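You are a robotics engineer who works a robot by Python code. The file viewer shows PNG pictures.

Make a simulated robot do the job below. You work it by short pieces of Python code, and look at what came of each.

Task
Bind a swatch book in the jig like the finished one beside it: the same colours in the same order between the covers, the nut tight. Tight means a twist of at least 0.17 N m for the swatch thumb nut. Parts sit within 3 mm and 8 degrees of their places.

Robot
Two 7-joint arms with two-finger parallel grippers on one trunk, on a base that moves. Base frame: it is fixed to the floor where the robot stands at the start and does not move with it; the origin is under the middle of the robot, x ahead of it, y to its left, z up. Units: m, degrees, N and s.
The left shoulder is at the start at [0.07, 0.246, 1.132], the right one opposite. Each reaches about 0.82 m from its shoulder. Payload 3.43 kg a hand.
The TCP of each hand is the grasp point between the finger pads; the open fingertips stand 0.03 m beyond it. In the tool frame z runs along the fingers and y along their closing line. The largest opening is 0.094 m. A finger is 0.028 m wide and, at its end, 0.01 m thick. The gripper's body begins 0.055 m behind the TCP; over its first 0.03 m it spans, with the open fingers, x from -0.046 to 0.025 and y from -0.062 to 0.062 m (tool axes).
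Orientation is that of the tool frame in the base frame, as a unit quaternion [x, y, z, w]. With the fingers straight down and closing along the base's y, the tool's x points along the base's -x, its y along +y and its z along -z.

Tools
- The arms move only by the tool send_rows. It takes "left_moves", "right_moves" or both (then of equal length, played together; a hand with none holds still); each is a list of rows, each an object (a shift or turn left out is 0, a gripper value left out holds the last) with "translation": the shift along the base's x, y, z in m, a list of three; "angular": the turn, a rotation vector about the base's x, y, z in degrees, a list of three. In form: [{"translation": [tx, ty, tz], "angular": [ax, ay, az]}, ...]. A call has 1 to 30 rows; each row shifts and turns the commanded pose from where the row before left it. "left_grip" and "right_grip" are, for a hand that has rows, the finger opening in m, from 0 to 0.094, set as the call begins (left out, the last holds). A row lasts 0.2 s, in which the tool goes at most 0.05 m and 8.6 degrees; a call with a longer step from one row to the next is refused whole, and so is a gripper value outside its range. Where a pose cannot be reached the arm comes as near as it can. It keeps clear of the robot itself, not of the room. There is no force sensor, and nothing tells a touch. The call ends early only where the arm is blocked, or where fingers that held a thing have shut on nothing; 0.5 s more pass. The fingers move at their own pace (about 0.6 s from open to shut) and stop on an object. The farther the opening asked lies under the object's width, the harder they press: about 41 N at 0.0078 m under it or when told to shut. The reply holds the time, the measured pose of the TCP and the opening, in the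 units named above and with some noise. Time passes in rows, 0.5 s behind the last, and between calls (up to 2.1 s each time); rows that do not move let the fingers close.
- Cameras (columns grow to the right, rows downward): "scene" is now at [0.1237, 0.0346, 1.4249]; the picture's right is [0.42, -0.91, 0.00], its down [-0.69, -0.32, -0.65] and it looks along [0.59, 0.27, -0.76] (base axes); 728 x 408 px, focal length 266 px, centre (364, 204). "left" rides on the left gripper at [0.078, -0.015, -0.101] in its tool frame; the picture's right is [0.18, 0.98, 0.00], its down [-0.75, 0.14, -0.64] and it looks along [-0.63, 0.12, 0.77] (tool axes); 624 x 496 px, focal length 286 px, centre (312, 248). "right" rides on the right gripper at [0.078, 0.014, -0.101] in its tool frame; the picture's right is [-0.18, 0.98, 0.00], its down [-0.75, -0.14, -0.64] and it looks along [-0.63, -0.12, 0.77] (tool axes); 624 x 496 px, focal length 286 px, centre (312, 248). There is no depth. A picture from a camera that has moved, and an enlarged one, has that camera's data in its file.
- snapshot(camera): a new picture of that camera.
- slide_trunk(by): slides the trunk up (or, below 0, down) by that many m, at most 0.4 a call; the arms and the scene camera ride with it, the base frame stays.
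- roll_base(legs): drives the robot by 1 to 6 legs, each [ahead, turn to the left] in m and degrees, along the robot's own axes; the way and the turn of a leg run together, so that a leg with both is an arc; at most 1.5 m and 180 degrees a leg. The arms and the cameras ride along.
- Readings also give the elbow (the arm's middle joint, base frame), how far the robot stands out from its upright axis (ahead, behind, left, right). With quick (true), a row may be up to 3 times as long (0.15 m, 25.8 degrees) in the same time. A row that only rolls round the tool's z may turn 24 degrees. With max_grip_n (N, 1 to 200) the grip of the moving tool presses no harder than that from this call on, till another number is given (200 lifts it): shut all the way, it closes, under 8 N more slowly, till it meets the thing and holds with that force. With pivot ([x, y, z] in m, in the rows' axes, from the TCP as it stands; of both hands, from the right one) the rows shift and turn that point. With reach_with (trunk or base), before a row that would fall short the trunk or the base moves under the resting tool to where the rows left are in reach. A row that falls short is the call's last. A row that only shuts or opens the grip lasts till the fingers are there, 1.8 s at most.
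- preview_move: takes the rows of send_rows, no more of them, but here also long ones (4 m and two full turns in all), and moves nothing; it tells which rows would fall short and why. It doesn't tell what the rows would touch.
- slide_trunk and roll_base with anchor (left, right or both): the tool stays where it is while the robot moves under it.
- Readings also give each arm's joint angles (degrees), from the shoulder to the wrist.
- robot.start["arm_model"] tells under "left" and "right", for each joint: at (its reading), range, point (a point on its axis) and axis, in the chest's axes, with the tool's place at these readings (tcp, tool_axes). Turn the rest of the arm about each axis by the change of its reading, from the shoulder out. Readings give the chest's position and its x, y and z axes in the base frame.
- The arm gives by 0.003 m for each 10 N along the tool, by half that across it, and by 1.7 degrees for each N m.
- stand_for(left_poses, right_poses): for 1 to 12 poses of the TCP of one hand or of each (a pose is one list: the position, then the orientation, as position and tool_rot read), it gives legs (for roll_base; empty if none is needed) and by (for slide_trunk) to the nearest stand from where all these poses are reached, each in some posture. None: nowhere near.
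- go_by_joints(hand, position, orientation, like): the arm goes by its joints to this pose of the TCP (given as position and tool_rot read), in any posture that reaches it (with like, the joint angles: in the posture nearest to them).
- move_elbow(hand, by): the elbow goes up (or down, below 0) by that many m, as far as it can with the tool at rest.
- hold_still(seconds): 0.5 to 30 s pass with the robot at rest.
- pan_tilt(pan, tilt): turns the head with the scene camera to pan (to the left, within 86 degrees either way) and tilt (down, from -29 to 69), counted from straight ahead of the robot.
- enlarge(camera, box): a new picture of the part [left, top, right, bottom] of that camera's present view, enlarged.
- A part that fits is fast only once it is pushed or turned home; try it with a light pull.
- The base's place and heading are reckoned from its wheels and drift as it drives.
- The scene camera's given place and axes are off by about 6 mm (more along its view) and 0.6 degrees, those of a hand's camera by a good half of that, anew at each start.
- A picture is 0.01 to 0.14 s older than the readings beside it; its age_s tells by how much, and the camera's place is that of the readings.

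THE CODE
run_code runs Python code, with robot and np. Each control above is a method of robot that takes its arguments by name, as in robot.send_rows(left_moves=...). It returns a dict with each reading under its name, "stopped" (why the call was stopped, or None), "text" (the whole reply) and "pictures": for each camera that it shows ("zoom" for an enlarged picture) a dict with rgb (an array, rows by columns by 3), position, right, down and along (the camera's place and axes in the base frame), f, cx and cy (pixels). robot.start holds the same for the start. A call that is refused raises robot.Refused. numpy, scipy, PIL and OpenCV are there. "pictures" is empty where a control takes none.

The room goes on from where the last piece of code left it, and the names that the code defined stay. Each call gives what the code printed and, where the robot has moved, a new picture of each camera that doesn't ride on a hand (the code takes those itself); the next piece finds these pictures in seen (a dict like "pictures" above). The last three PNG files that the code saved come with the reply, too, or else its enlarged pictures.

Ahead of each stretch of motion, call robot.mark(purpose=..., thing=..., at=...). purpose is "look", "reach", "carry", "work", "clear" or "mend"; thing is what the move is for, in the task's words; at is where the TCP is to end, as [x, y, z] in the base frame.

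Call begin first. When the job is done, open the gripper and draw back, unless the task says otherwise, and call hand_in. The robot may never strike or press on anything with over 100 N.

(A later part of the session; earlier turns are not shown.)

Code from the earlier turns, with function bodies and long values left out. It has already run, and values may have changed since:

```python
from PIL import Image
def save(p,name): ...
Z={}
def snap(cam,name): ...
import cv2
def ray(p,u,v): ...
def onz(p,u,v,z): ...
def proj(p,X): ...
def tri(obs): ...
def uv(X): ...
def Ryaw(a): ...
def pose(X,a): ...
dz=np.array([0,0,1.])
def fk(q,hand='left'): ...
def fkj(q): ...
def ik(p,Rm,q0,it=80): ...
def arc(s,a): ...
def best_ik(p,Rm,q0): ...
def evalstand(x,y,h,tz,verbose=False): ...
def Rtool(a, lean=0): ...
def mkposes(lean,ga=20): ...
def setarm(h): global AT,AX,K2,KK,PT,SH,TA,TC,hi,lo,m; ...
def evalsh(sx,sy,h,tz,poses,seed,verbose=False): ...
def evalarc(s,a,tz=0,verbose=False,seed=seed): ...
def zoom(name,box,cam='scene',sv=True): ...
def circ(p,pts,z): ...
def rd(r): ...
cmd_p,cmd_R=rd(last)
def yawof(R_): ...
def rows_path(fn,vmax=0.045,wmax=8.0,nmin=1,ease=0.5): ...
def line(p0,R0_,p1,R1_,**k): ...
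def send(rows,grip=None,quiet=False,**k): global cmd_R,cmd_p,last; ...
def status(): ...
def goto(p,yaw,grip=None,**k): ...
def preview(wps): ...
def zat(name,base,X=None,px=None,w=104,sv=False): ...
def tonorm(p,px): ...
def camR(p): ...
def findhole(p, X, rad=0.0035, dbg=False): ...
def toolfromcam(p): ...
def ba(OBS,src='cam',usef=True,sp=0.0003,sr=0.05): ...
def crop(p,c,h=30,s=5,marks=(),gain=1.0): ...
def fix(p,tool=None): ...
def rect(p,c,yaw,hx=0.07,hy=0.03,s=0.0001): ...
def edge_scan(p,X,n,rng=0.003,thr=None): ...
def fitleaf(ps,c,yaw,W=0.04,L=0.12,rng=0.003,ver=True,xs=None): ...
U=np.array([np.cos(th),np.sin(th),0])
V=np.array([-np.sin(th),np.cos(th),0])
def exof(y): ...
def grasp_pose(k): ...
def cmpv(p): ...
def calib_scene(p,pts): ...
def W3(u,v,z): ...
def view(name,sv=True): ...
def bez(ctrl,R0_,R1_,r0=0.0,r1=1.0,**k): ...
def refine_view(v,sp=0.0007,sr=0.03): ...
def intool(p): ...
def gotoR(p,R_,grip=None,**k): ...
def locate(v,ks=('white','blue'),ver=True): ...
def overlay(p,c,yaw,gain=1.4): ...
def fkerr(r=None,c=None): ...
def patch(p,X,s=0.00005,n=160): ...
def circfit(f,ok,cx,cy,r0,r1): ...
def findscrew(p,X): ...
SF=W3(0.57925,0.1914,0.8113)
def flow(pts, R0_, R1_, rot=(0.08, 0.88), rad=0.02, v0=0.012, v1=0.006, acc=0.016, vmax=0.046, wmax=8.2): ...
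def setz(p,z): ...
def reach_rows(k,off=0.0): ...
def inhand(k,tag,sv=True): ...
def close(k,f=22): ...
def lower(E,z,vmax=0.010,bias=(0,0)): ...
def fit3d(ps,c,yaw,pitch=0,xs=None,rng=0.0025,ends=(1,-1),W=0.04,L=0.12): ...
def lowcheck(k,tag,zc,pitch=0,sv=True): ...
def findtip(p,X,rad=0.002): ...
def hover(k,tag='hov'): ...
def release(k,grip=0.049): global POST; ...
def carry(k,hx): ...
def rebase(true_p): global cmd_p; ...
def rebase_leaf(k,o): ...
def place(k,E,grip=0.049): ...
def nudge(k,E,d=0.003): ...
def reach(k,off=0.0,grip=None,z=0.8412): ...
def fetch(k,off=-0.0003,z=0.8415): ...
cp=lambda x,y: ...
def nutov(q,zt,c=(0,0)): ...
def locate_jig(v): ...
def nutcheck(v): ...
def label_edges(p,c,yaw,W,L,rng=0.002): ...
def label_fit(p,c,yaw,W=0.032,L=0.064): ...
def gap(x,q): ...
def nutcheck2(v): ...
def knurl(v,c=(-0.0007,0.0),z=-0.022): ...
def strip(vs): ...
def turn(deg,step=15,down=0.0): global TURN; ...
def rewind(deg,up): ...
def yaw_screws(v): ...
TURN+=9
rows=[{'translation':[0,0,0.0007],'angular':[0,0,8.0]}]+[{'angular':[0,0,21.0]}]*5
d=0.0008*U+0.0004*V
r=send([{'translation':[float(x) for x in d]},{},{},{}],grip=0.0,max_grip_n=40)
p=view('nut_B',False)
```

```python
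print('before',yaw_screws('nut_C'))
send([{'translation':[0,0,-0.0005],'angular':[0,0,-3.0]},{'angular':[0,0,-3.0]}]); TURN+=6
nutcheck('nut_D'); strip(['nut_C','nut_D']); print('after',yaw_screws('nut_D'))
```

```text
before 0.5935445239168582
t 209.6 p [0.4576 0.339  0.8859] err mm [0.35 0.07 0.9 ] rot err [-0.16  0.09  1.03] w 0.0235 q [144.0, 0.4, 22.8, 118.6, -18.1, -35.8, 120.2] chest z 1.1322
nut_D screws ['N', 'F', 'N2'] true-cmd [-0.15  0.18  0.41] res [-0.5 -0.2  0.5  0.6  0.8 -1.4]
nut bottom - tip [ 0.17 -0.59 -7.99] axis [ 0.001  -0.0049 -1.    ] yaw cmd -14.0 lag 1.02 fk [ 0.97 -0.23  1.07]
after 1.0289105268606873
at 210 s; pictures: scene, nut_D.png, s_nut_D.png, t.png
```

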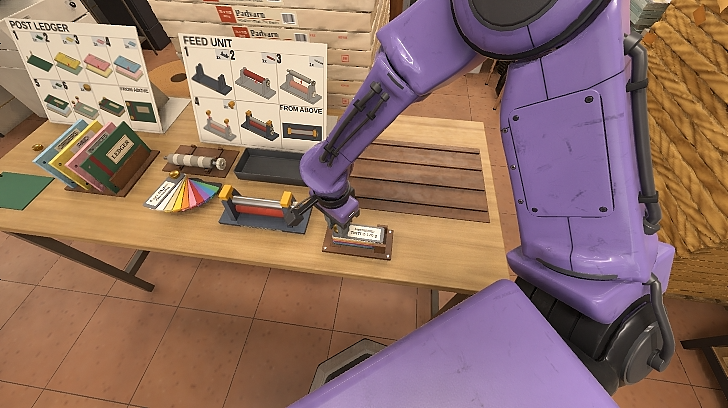

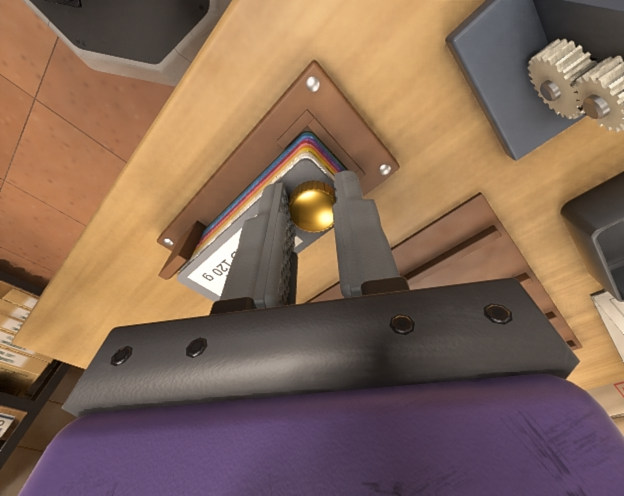

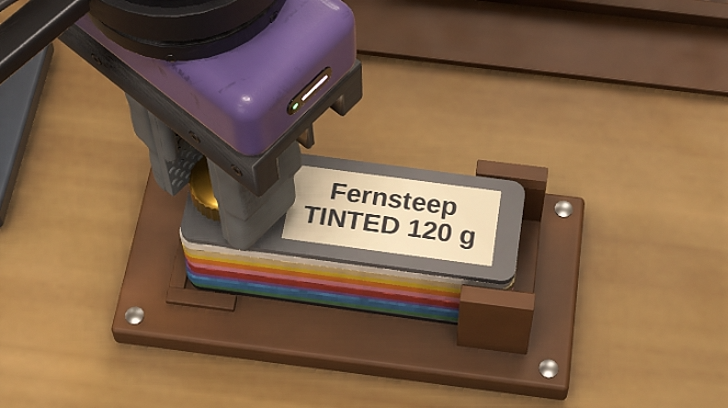

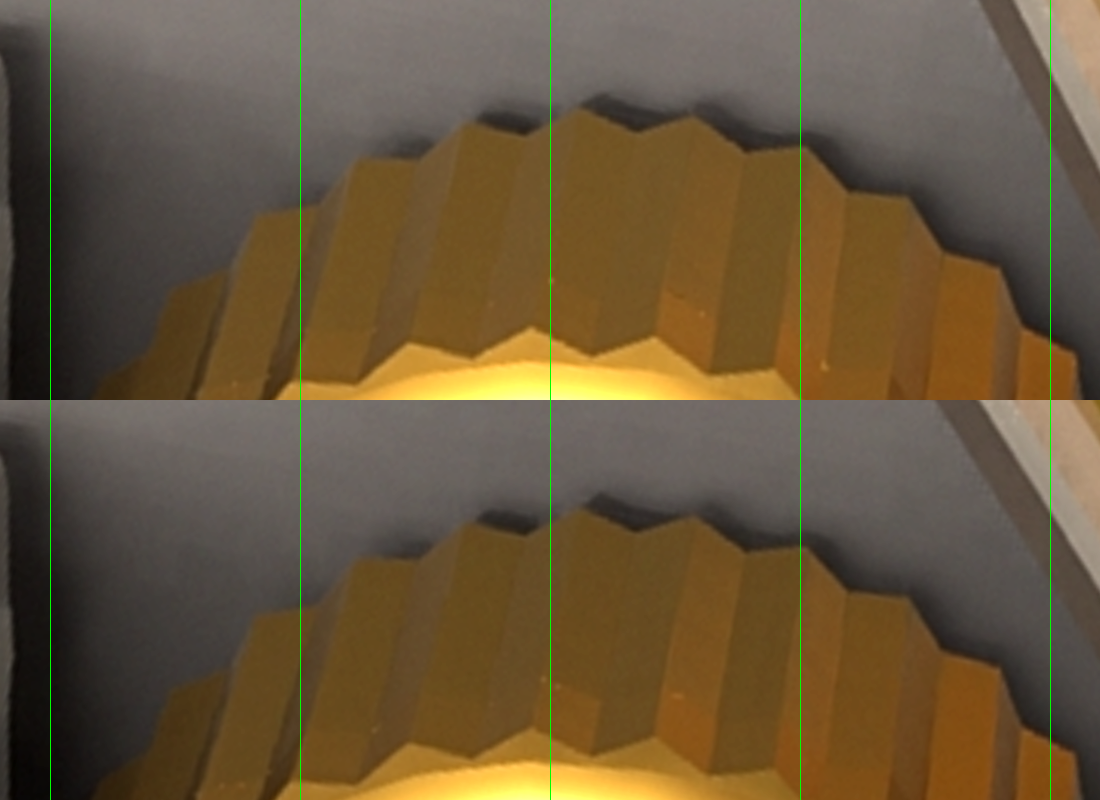

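```python
robot.mark(purpose='clear',thing='swatch thumb nut',at=[float(x) for x in cmd_p])
send([{},{}],grip=0.045); nutcheck('nut_E'); print('released',yaw_screws('nut_E')); strip(['nut_D','nut_E'])
```

```text
t 210.4 p [0.4563 0.3386 0.8843] err mm [-0.95 -0.33 -0.7 ] rot err [-0.16  0.09 -0.14] w 0.0443 q [144.1, 0.0, 22.8, 118.8, -17.7, -35.4, 121.0] chest z 1.1321
nut_E screws ['N', 'N2'] true-cmd [-1.03  0.09 -1.35] res [ 0.   0.  -0.2 -0.3]
nut bottom - tip [-0.72 -0.72 -9.75] axis [ 0.0012 -0.0061 -1.    ] yaw cmd -14.0 lag -0.11 fk [-0.63 -0.21  0.13]
released 3.0479183581552265
at 210 s; pictures: scene, nut_E.png, s_nut_E.png, t.png
```

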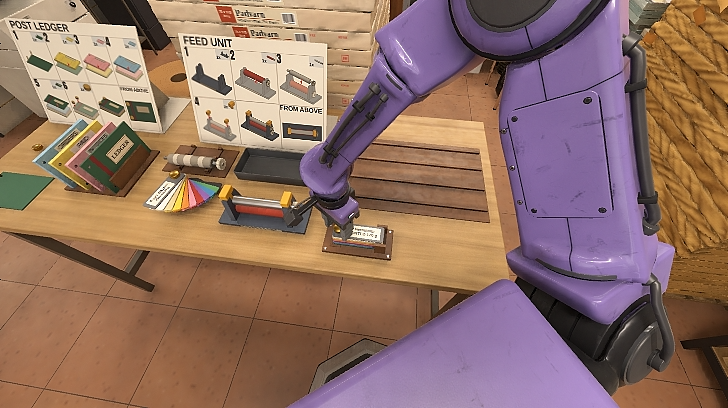

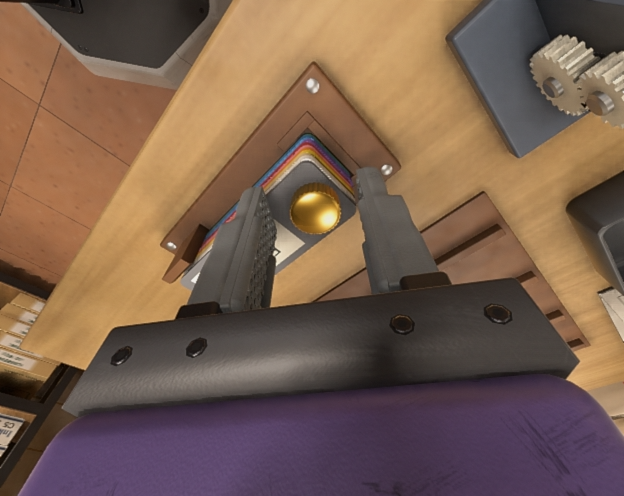

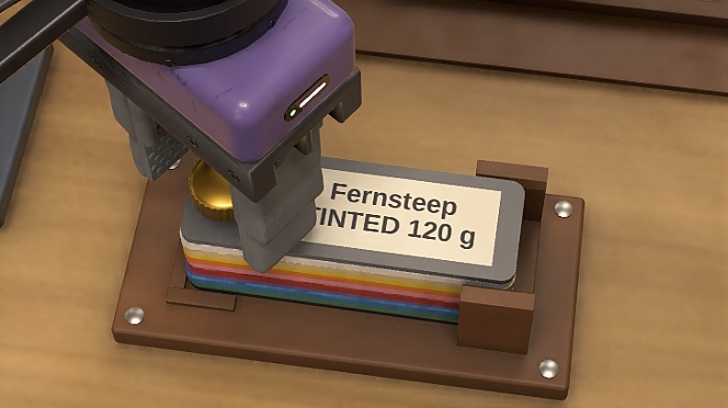

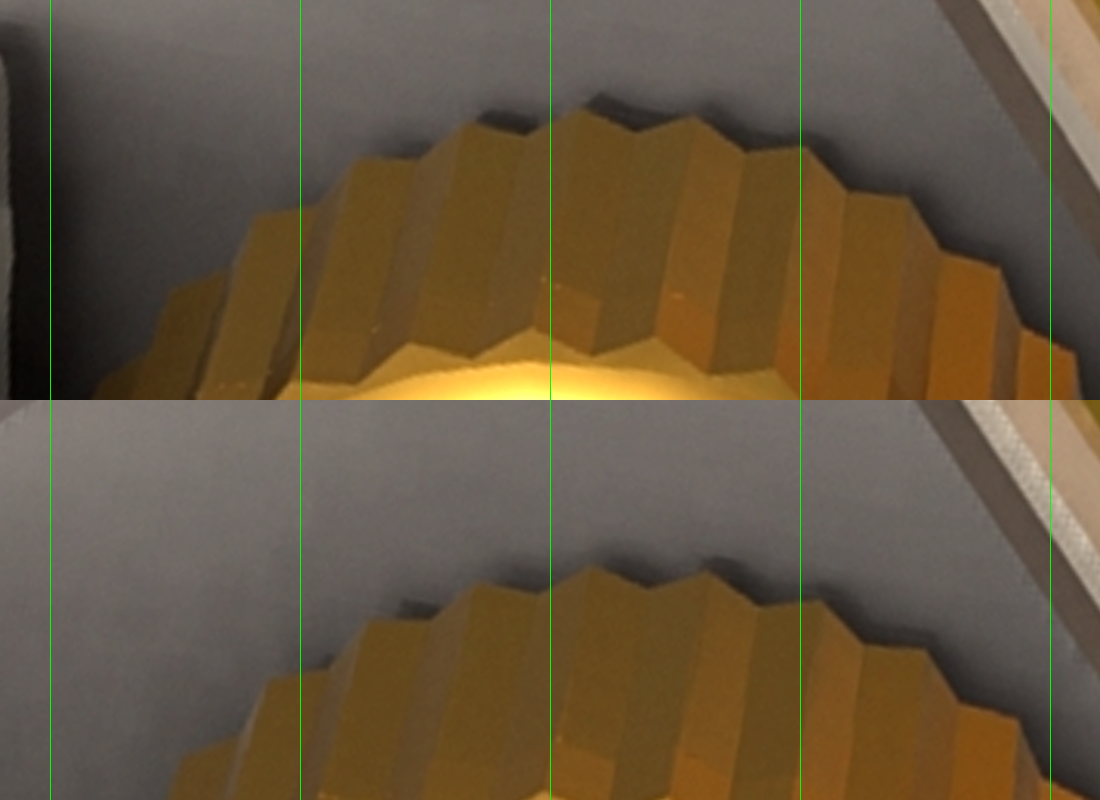

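```python
t=cmd_p+0.11*dz
robot.mark(purpose='clear',thing='bound swatch book',at=[float(x) for x in t])
send([{'translation':[0,0,0.012]},{'translation':[0,0,0.023]}],quiet=True)
send([{'translation':[0,0,0.03]},{'translation':[0,0,0.03]},{'translation':[0,0,0.015]}],grip=0.094)
p=view('end'); locate_jig('end'); q=zat('end_all',p,px=proj(fix(p),W3(0.546,0.114,0.835)),w=210,sv=True)
c,M=fit3d([(fix(q),np.linspace(-0.052,0.052,40))],W3(0.546,0.1138,0.8537),-69.9,0,rng=0.002)
zoom('s_end',[318,212,400,262])
```

```text
t 212.7 p [0.4574 0.3385 0.9944] err mm [ 0.15 -0.43 -0.6 ] rot err [-0.05  0.07 -0.14] w 0.0936 q [158.4, 8.5, 27.2, 119.1, -8.6, -55.5, 123.9] chest z 1.1325
end screws ['N', 'F', 'N2'] true-cmd [-0.64 -0.51 -0.1 ] res [-0.5 -0.1  0.4  0.3  0.5 -0.9]
centre [545.9347 113.8092 854.347 ] yaw,pitch(tail up),roll [-70.25  -0.23   0.24] tail top [545.468   53.8115 854.1059] tail bottom [545.485   53.8275 850.106 ] head top [546.4014 173.8069 854.5881] hole [546.2925 159.8075 854.5319] 108 0.043062094984672866
at 213 s; pictures: scene, end.png, end_all.png, s_end.png
```

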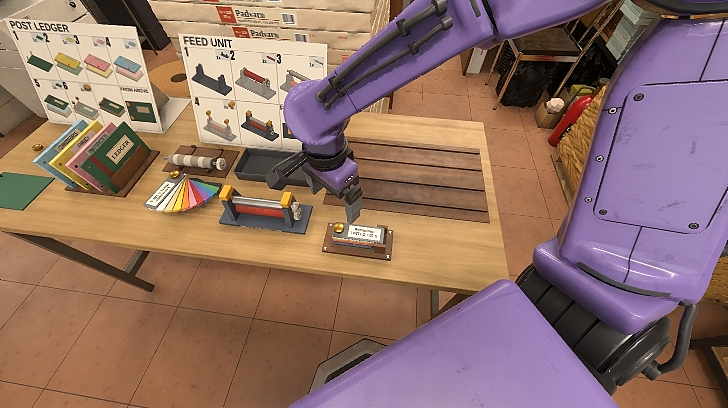

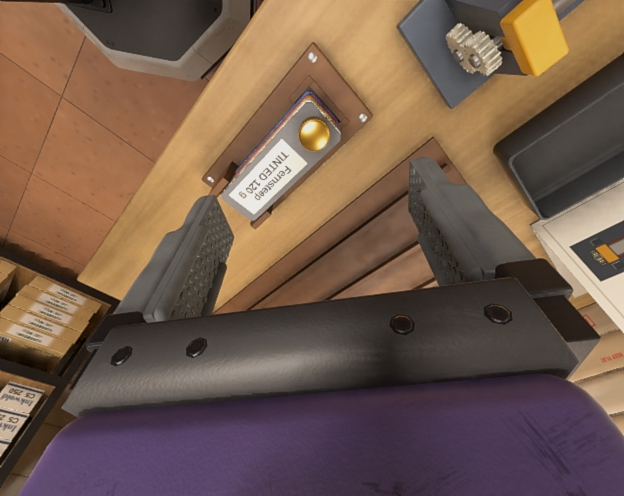

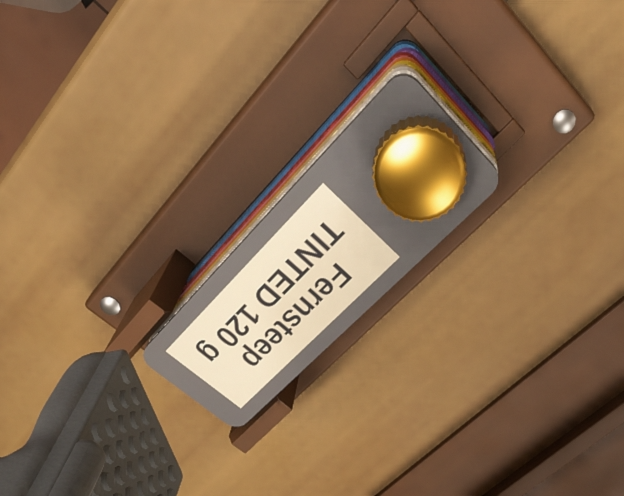

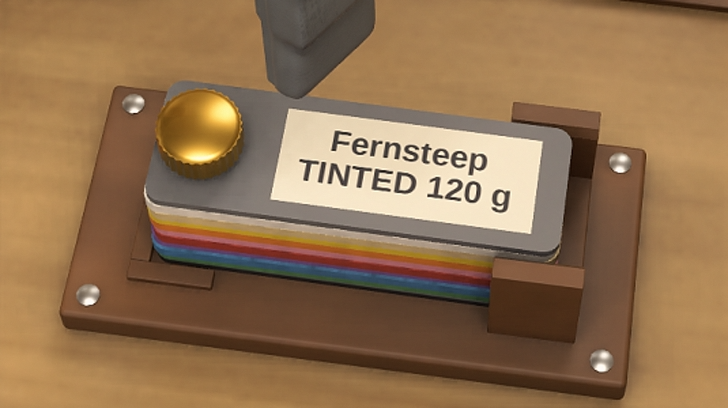

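```python
e=snap('scene','s_final'); a=Z['s1']['rgb']; b=e['rgb']
im=np.vstack([a[10:275,0:420],b[10:275,0:420]]); Image.fromarray(cv2.resize(im,None,fx=2.5,fy=2.5,interpolation=cv2.INTER_CUBIC)).save('cmp.png')
zoom('s_edge',[328,228,371,252])
```

```text
at 213 s; pictures: s_final.png, cmp.png, s_edge.png
```

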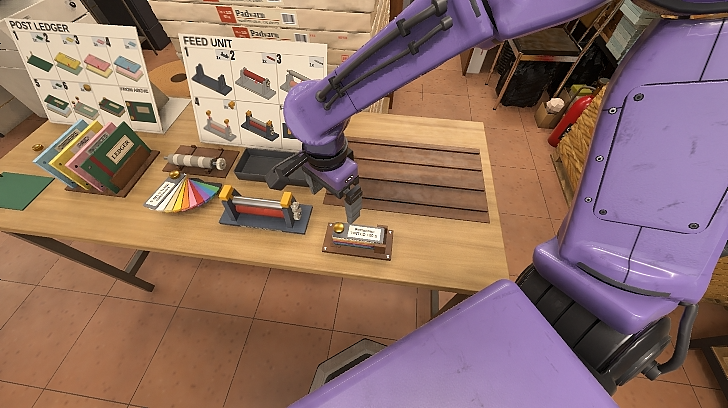

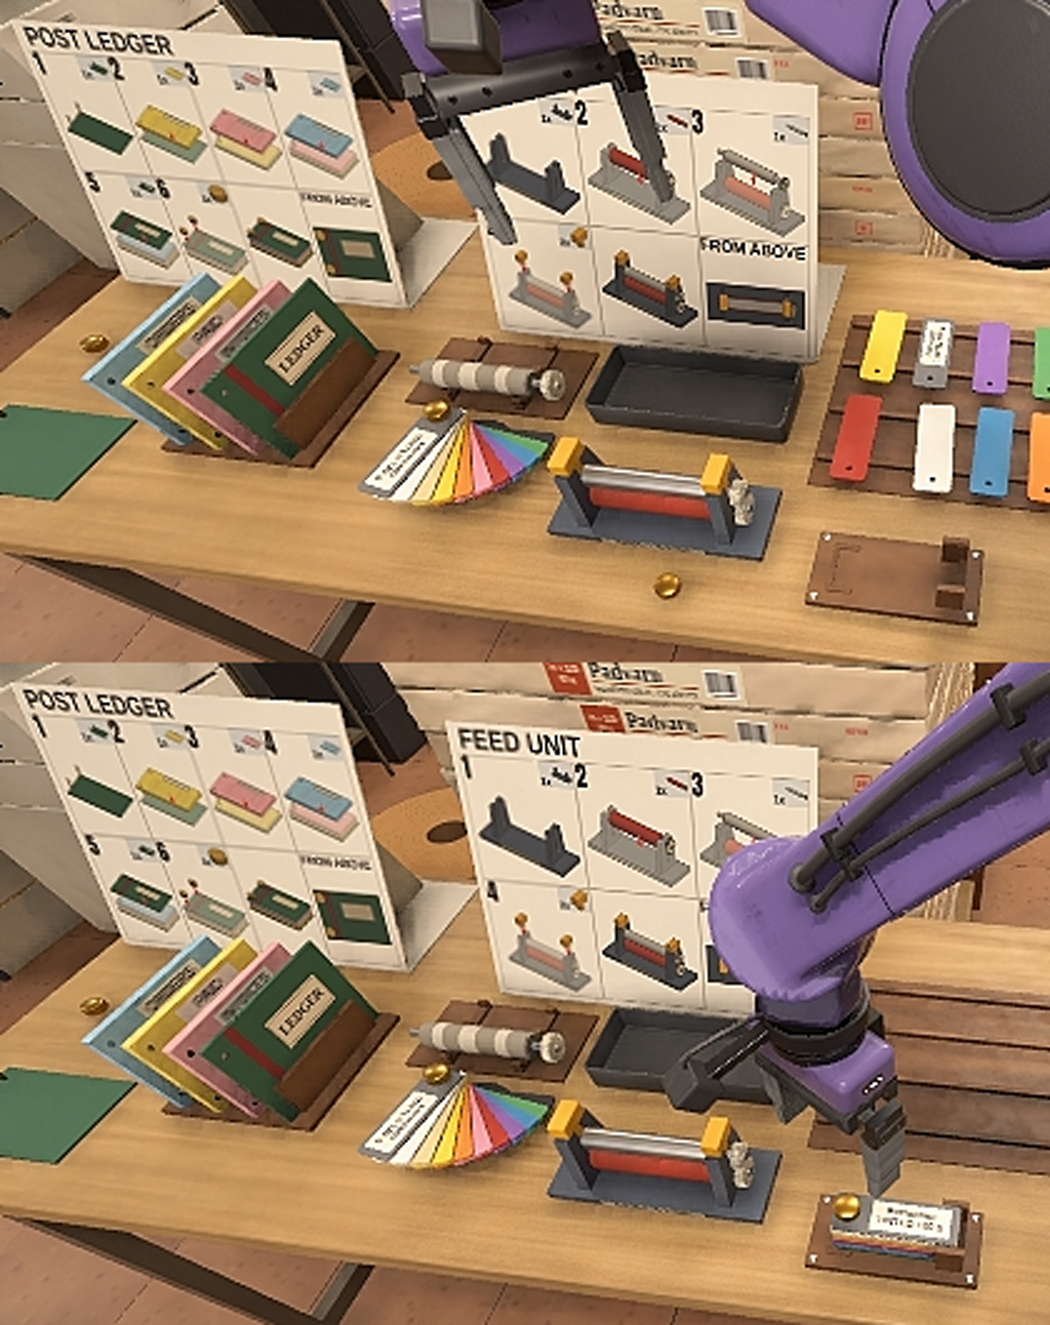

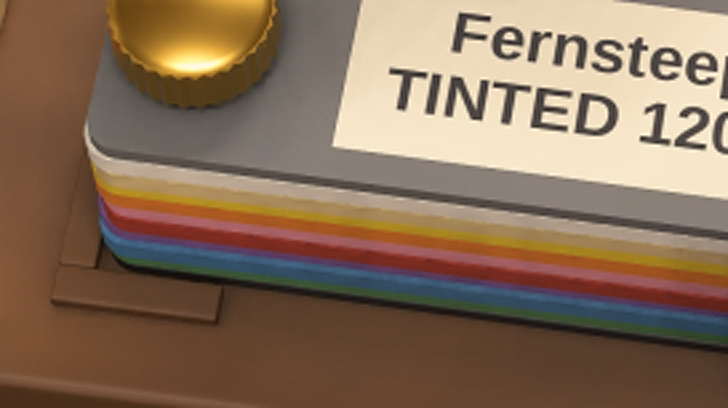

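Request:
hand_in()

```text
Handed in.
```

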